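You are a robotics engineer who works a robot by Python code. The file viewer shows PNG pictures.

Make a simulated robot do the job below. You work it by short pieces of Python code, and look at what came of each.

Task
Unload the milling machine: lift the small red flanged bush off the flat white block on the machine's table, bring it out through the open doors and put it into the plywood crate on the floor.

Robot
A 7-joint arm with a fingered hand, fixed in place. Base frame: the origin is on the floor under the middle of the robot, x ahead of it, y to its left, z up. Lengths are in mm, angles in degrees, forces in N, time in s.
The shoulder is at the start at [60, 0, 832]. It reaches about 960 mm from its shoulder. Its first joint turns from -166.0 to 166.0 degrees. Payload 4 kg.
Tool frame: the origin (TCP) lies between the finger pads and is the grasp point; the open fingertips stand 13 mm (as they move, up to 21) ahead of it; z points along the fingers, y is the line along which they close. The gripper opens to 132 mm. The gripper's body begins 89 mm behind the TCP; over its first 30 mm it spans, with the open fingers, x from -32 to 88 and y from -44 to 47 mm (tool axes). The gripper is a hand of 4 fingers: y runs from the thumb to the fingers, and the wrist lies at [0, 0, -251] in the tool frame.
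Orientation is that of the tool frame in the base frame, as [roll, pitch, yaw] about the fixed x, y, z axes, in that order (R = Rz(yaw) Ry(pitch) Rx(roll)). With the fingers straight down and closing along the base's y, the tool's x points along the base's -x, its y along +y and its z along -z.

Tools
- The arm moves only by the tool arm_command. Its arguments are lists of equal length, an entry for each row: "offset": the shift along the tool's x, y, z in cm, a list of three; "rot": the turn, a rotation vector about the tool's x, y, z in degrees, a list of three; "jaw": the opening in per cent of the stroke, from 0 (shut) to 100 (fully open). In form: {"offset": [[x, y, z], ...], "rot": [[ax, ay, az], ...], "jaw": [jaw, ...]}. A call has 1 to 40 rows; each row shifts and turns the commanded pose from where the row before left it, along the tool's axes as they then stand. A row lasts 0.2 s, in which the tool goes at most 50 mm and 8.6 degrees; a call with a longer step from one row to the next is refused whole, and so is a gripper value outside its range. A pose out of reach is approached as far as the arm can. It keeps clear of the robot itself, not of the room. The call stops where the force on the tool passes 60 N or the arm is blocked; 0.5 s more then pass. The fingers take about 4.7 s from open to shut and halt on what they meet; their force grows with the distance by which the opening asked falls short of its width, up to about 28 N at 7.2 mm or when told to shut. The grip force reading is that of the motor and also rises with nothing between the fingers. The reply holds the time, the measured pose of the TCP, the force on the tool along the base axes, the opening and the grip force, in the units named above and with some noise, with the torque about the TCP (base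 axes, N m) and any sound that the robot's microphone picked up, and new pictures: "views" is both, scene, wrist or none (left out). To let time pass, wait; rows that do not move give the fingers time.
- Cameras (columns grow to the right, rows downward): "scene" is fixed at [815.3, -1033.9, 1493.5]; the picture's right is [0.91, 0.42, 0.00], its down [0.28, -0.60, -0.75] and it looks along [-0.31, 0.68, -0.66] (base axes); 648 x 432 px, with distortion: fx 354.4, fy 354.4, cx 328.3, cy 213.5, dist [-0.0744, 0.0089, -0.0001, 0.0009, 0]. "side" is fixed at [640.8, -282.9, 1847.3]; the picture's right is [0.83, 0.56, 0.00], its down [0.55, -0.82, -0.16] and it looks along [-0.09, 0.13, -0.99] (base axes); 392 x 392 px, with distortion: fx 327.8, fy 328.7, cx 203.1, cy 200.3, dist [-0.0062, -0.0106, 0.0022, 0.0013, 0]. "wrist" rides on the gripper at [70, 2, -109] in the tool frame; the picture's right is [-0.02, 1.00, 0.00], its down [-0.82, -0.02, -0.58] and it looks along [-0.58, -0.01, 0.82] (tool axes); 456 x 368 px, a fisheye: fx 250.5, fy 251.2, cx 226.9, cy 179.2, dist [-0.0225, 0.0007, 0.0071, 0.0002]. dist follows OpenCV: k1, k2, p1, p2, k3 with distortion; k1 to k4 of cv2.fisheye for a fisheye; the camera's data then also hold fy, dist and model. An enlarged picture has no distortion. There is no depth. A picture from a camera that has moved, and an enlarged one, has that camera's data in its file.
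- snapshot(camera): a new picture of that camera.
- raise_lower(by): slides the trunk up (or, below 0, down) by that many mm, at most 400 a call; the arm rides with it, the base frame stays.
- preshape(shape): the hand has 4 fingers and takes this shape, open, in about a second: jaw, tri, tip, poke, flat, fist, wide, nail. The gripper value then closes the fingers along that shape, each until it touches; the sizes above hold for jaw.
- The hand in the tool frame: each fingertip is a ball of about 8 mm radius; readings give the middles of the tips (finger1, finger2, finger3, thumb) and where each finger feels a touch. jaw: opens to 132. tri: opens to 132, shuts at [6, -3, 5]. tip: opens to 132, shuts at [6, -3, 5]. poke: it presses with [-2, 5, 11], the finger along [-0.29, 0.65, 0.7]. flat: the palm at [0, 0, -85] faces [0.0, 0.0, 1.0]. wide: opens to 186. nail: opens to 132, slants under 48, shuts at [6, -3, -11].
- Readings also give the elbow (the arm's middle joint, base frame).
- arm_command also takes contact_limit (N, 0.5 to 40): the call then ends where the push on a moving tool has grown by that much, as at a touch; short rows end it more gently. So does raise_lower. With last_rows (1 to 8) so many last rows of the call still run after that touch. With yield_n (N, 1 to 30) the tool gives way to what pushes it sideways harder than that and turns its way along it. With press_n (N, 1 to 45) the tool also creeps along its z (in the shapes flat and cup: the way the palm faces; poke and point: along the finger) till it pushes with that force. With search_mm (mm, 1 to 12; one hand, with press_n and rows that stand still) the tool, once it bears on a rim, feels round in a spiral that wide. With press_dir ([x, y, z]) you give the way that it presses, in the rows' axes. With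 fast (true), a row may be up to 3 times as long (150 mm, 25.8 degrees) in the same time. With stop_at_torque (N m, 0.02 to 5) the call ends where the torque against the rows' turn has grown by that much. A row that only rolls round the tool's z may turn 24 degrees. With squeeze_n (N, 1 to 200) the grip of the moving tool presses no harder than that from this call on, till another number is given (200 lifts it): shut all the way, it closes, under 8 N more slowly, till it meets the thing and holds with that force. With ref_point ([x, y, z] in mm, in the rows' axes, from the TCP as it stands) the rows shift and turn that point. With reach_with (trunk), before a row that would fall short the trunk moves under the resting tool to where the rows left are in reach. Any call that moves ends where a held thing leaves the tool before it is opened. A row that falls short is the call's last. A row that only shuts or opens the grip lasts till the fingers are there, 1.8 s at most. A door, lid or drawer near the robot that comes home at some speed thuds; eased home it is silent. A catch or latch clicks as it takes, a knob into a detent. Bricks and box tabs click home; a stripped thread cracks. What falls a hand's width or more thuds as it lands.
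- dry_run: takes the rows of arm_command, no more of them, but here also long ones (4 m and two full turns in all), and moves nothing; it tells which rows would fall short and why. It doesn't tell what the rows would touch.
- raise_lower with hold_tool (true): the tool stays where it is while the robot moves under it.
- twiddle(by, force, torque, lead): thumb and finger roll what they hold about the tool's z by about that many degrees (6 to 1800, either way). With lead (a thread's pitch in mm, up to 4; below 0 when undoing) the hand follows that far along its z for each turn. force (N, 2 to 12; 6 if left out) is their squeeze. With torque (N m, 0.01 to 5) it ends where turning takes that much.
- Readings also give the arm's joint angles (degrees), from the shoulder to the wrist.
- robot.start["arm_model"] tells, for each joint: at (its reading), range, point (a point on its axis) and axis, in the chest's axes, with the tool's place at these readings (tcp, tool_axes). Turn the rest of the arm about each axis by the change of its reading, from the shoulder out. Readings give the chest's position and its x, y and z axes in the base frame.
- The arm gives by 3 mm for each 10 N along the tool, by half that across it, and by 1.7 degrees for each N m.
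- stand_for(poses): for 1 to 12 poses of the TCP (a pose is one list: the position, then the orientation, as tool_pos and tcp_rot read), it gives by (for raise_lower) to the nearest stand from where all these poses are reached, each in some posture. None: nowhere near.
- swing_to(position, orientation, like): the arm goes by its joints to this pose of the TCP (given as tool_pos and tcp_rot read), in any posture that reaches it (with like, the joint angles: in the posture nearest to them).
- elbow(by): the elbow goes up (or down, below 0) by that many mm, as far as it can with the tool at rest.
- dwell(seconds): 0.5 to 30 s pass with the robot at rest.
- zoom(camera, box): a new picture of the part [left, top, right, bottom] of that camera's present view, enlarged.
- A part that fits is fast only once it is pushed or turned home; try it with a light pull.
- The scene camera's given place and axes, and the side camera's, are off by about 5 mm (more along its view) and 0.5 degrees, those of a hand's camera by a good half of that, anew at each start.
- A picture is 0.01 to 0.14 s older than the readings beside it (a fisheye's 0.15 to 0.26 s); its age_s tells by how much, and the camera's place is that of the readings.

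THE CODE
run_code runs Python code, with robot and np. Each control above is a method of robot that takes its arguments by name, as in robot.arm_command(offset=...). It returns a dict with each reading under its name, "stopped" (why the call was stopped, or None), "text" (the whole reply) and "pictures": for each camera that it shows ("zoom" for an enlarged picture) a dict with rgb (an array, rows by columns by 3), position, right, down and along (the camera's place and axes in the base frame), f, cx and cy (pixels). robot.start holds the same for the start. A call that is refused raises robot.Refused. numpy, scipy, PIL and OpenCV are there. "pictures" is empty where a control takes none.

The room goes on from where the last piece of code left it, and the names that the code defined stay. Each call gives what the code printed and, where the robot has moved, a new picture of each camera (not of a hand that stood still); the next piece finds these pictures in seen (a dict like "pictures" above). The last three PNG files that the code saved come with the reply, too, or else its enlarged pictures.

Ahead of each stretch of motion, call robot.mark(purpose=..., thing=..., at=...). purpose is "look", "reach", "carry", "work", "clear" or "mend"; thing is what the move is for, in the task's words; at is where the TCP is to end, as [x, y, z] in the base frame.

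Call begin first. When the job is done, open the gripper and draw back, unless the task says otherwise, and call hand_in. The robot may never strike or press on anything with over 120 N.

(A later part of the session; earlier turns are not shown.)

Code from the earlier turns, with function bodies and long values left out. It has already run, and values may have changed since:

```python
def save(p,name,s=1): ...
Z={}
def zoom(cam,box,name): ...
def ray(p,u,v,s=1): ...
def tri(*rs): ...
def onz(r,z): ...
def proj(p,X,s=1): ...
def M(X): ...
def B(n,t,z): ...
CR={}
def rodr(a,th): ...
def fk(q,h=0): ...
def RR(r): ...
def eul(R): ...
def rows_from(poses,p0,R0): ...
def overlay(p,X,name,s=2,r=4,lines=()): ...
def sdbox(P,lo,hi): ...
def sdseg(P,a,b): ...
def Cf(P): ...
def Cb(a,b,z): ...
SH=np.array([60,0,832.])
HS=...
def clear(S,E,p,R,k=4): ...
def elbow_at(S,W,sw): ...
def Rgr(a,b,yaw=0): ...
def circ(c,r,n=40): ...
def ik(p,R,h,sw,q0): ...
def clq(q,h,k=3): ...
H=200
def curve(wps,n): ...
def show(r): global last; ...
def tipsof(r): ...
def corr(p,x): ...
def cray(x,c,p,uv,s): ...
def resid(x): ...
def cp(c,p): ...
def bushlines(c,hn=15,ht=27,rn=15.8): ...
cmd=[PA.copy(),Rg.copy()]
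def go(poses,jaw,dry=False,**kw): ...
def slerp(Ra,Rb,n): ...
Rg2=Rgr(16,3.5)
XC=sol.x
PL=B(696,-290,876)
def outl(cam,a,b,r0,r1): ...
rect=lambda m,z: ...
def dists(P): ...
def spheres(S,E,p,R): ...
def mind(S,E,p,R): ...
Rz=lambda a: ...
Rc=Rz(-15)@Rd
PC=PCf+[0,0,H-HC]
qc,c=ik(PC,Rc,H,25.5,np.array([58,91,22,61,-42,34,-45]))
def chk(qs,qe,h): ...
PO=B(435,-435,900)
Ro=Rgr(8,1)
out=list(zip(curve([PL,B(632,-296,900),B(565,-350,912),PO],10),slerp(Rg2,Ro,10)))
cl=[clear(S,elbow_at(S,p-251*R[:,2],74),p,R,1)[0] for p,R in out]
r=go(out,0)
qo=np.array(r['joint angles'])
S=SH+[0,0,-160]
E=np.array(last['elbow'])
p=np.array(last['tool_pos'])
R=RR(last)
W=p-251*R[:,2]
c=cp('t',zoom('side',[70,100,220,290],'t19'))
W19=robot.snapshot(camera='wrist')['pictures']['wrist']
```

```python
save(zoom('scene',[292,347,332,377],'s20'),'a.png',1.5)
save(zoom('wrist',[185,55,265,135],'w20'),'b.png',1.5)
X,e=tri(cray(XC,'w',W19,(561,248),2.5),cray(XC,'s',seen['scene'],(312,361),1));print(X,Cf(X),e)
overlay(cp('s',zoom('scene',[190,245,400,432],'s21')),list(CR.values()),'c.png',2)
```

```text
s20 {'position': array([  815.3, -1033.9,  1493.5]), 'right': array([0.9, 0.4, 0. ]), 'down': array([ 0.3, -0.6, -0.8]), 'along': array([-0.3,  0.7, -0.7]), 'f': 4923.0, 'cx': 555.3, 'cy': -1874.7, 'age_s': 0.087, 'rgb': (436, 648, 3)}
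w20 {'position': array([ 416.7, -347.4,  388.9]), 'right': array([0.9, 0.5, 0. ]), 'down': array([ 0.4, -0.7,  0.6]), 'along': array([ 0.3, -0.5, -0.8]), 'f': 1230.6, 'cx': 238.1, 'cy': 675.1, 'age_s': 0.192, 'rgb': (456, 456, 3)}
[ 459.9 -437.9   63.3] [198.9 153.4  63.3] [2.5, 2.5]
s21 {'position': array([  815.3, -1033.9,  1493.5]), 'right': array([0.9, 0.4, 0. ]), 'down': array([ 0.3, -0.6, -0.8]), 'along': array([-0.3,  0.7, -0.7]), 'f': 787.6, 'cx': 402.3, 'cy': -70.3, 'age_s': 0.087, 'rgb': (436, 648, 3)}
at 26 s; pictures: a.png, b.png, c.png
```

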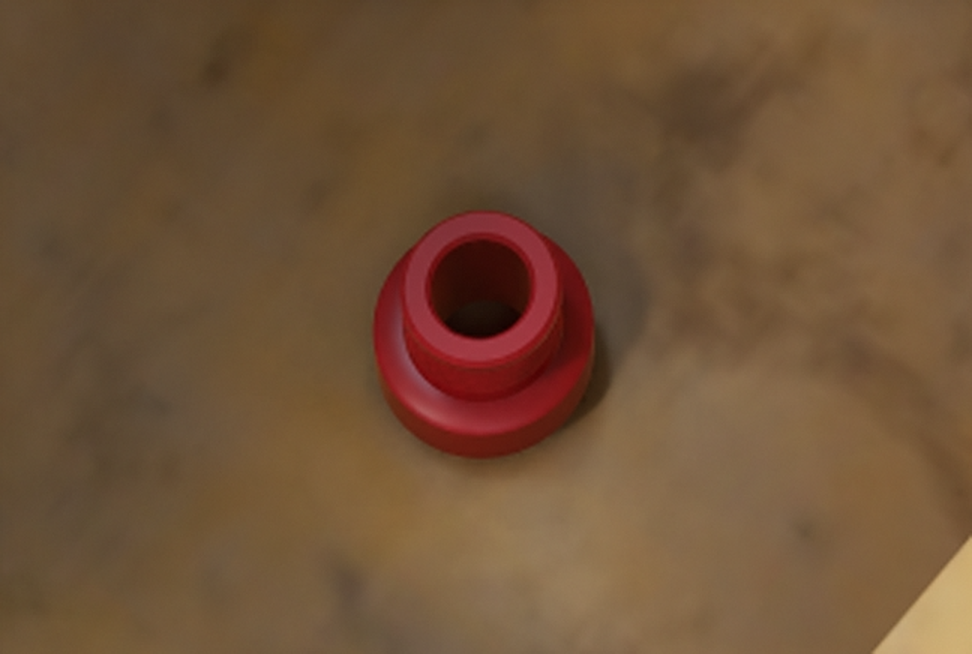

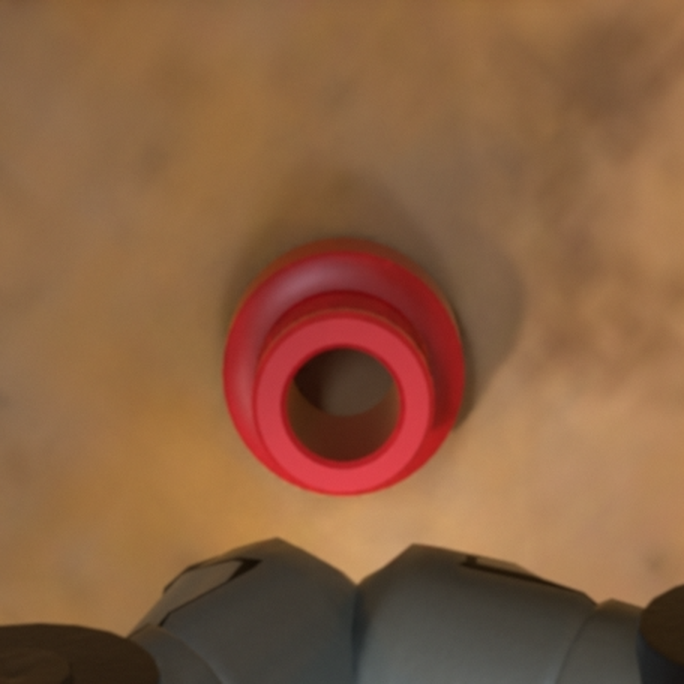

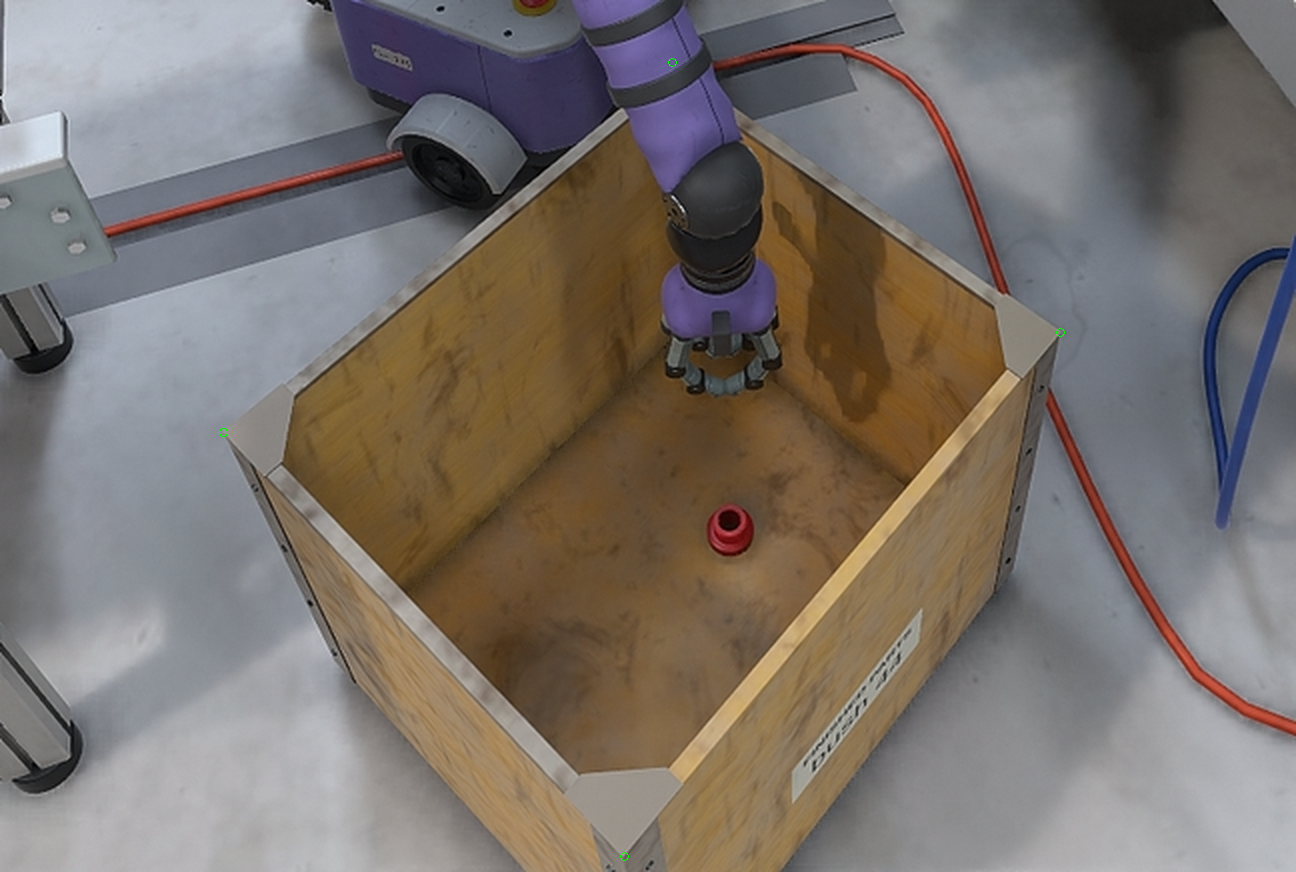

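```python
cmd[:]=[np.array(last['tool_pos']),RR(last)]
S=SH+[0,0,3];p,R=cmd
up=[(p+np.array([0,0,310])*(0.5-0.5*np.cos(np.pi*u)),R) for u in np.linspace(0,1,15)[1:]]
cl=[clear(S,elbow_at(S,a-251*R[:,2],25),a,R,1)[0] for a,_ in up];print(cl)
assert min(c[0] for c in cl)>25
robot.mark(purpose='clear',thing='plywood crate',at=up[-1][0].round().tolist())
r=go(up,100)
save(zoom('scene',[190,200,400,432],'s22'),'a.png',1.5)
save(zoom('side',[200,60,392,392],'t22'),'b.png',2.5)
```

```text
[(39, 'wB', 88), (39, 'wB', 88), (40, 'wB', 88), (48, 'wB', 88), (49, 'wB', 92), (51, 'wB', 92), (65, 'wB', 92), (90, 'wB', 92), (117, 'wB', 92), (143, 'wB', 92), (166, 'wB', 92), (184, 'wB', 92), (194, 'wB', 92), (198, 'wB', 92)]
time_s: 29.6
tool_pos: [451.3, -408.5, 589.5]
tcp_rot: [180.0, 0.1, 120.1]
wrist_force: [0.1, -0.5, -0.2]
moment: [-0.04, 0.0, -0.01]
width: 130.9
gripper_force: 0.1
shape: jaw
fingertips: [[18.0, 74.4, 4.2], [-17.4, 73.9, 5.3], [-17.7, -74.0, 5.3], [19.2, -74.6, 5.9]]
joint angles: [65.2, 54.6, 30.3, 84.2, -32.2, 50.3, -54.4]
elbow: [211.1, -284.5, 1023.5]
joints allow a turn about the tool's z of: [290.0, -140.0]
trunk travel left (down, up): [-280.0, 310.0]
chest position: [-3.2, 4.9, 836.6]
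chest axes: [[1.0, -0.0001, 0.0038], [0.0001, 1.0, -0.0056], [-0.0038, 0.0056, 1.0]]
M tcp [  30.3 -608.   589.5] h 3.0 swivel 25 [(197, 'wB', 92), (209, 'ped', 88), (220, 'wA', 94), (243, 'gusset', 94)]
s22 {'position': array([  815.3, -1033.9,  1493.5]), 'right': array([0.9, 0.4, 0. ]), 'down': array([ 0.3, -0.6, -0.8]), 'along': array([-0.3,  0.7, -0.7]), 'f': 640.1, 'cx': 387.7, 'cy': 24.6, 'age_s': 0.085, 'rgb': (436, 648, 3)}
t22 {'position': array([ 640.8, -282.9, 1847.3]), 'right': array([0.8, 0.6, 0. ]), 'down': array([ 0.6, -0.8, -0.2]), 'along': array([-0.1,  0.1, -1. ]), 'f': 386.1, 'cx': 146.5, 'cy': 166.2, 'age_s': 0.079, 'rgb': (392, 392, 3)}
at 30 s; pictures: scene, wrist, side, a.png, b.png
```

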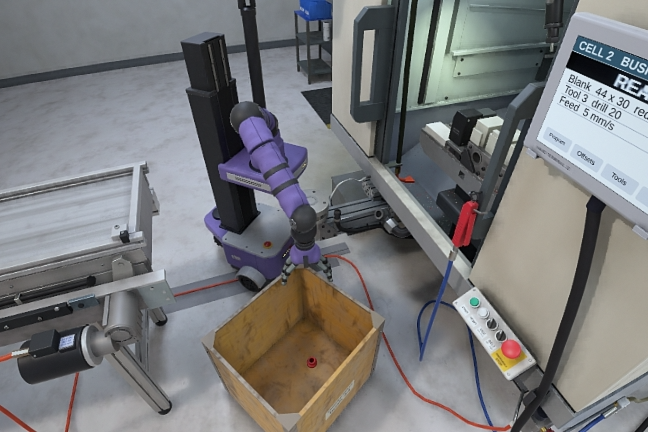

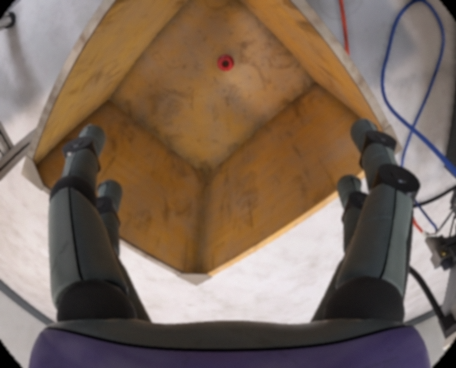

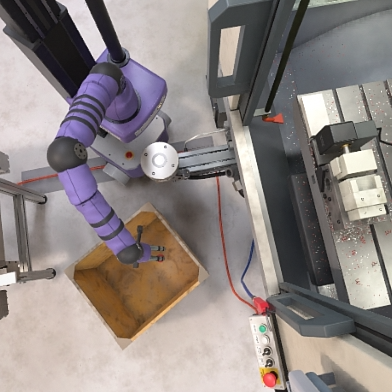

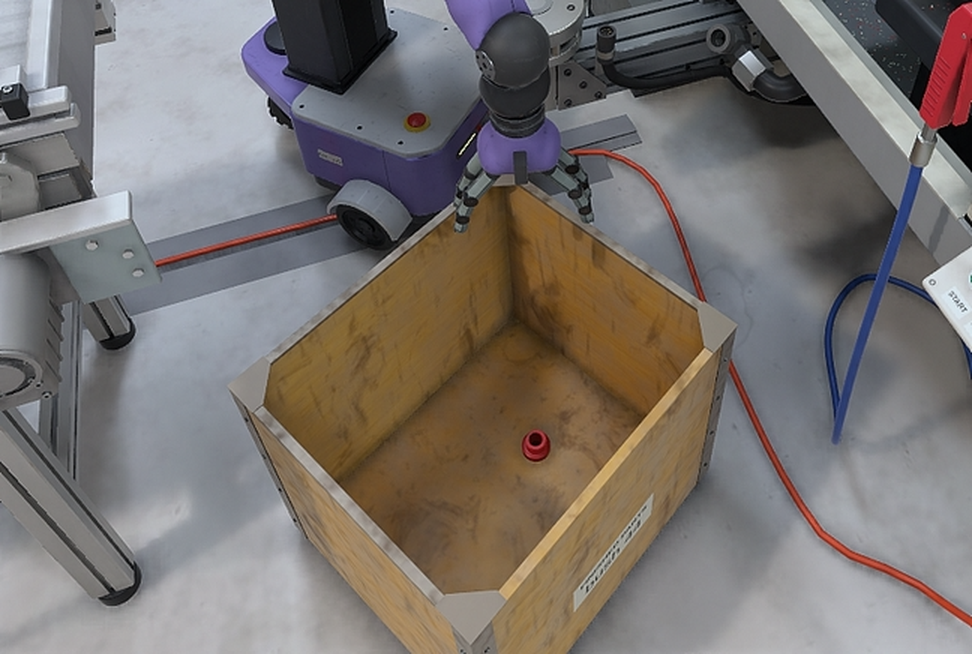

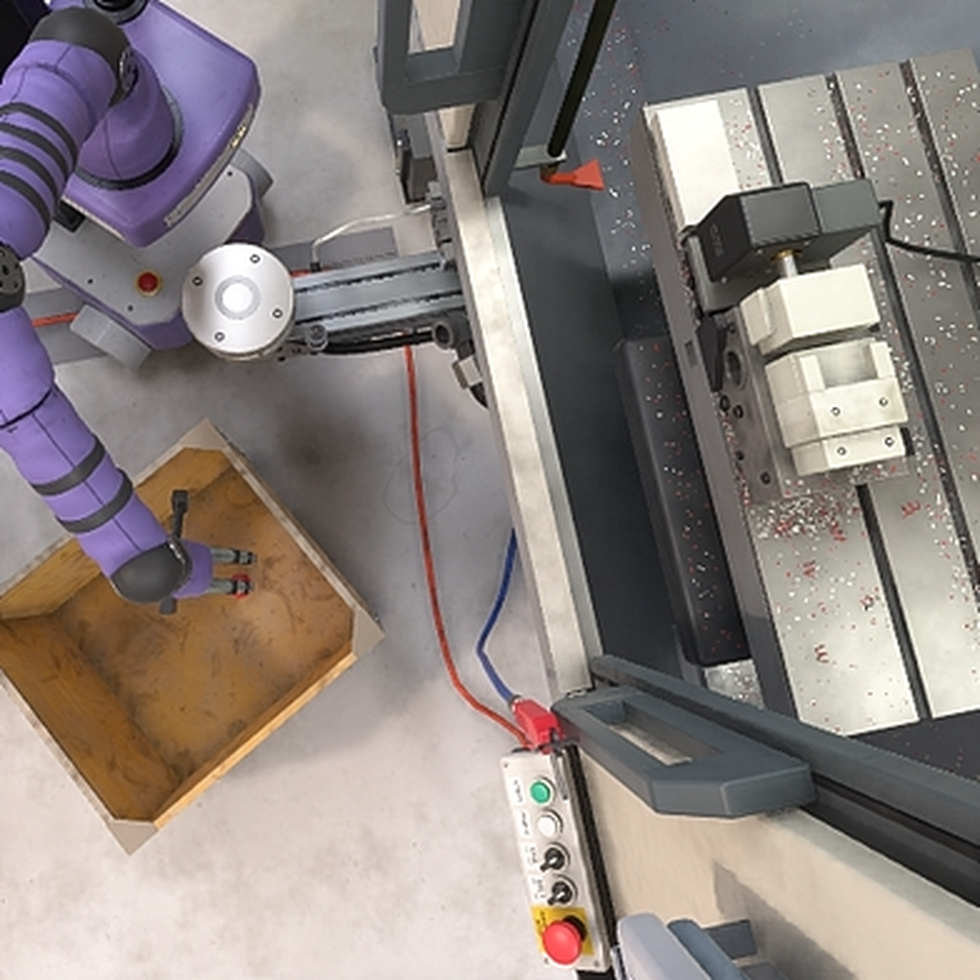

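Request:
hand_in()

```text
Handed in.
```

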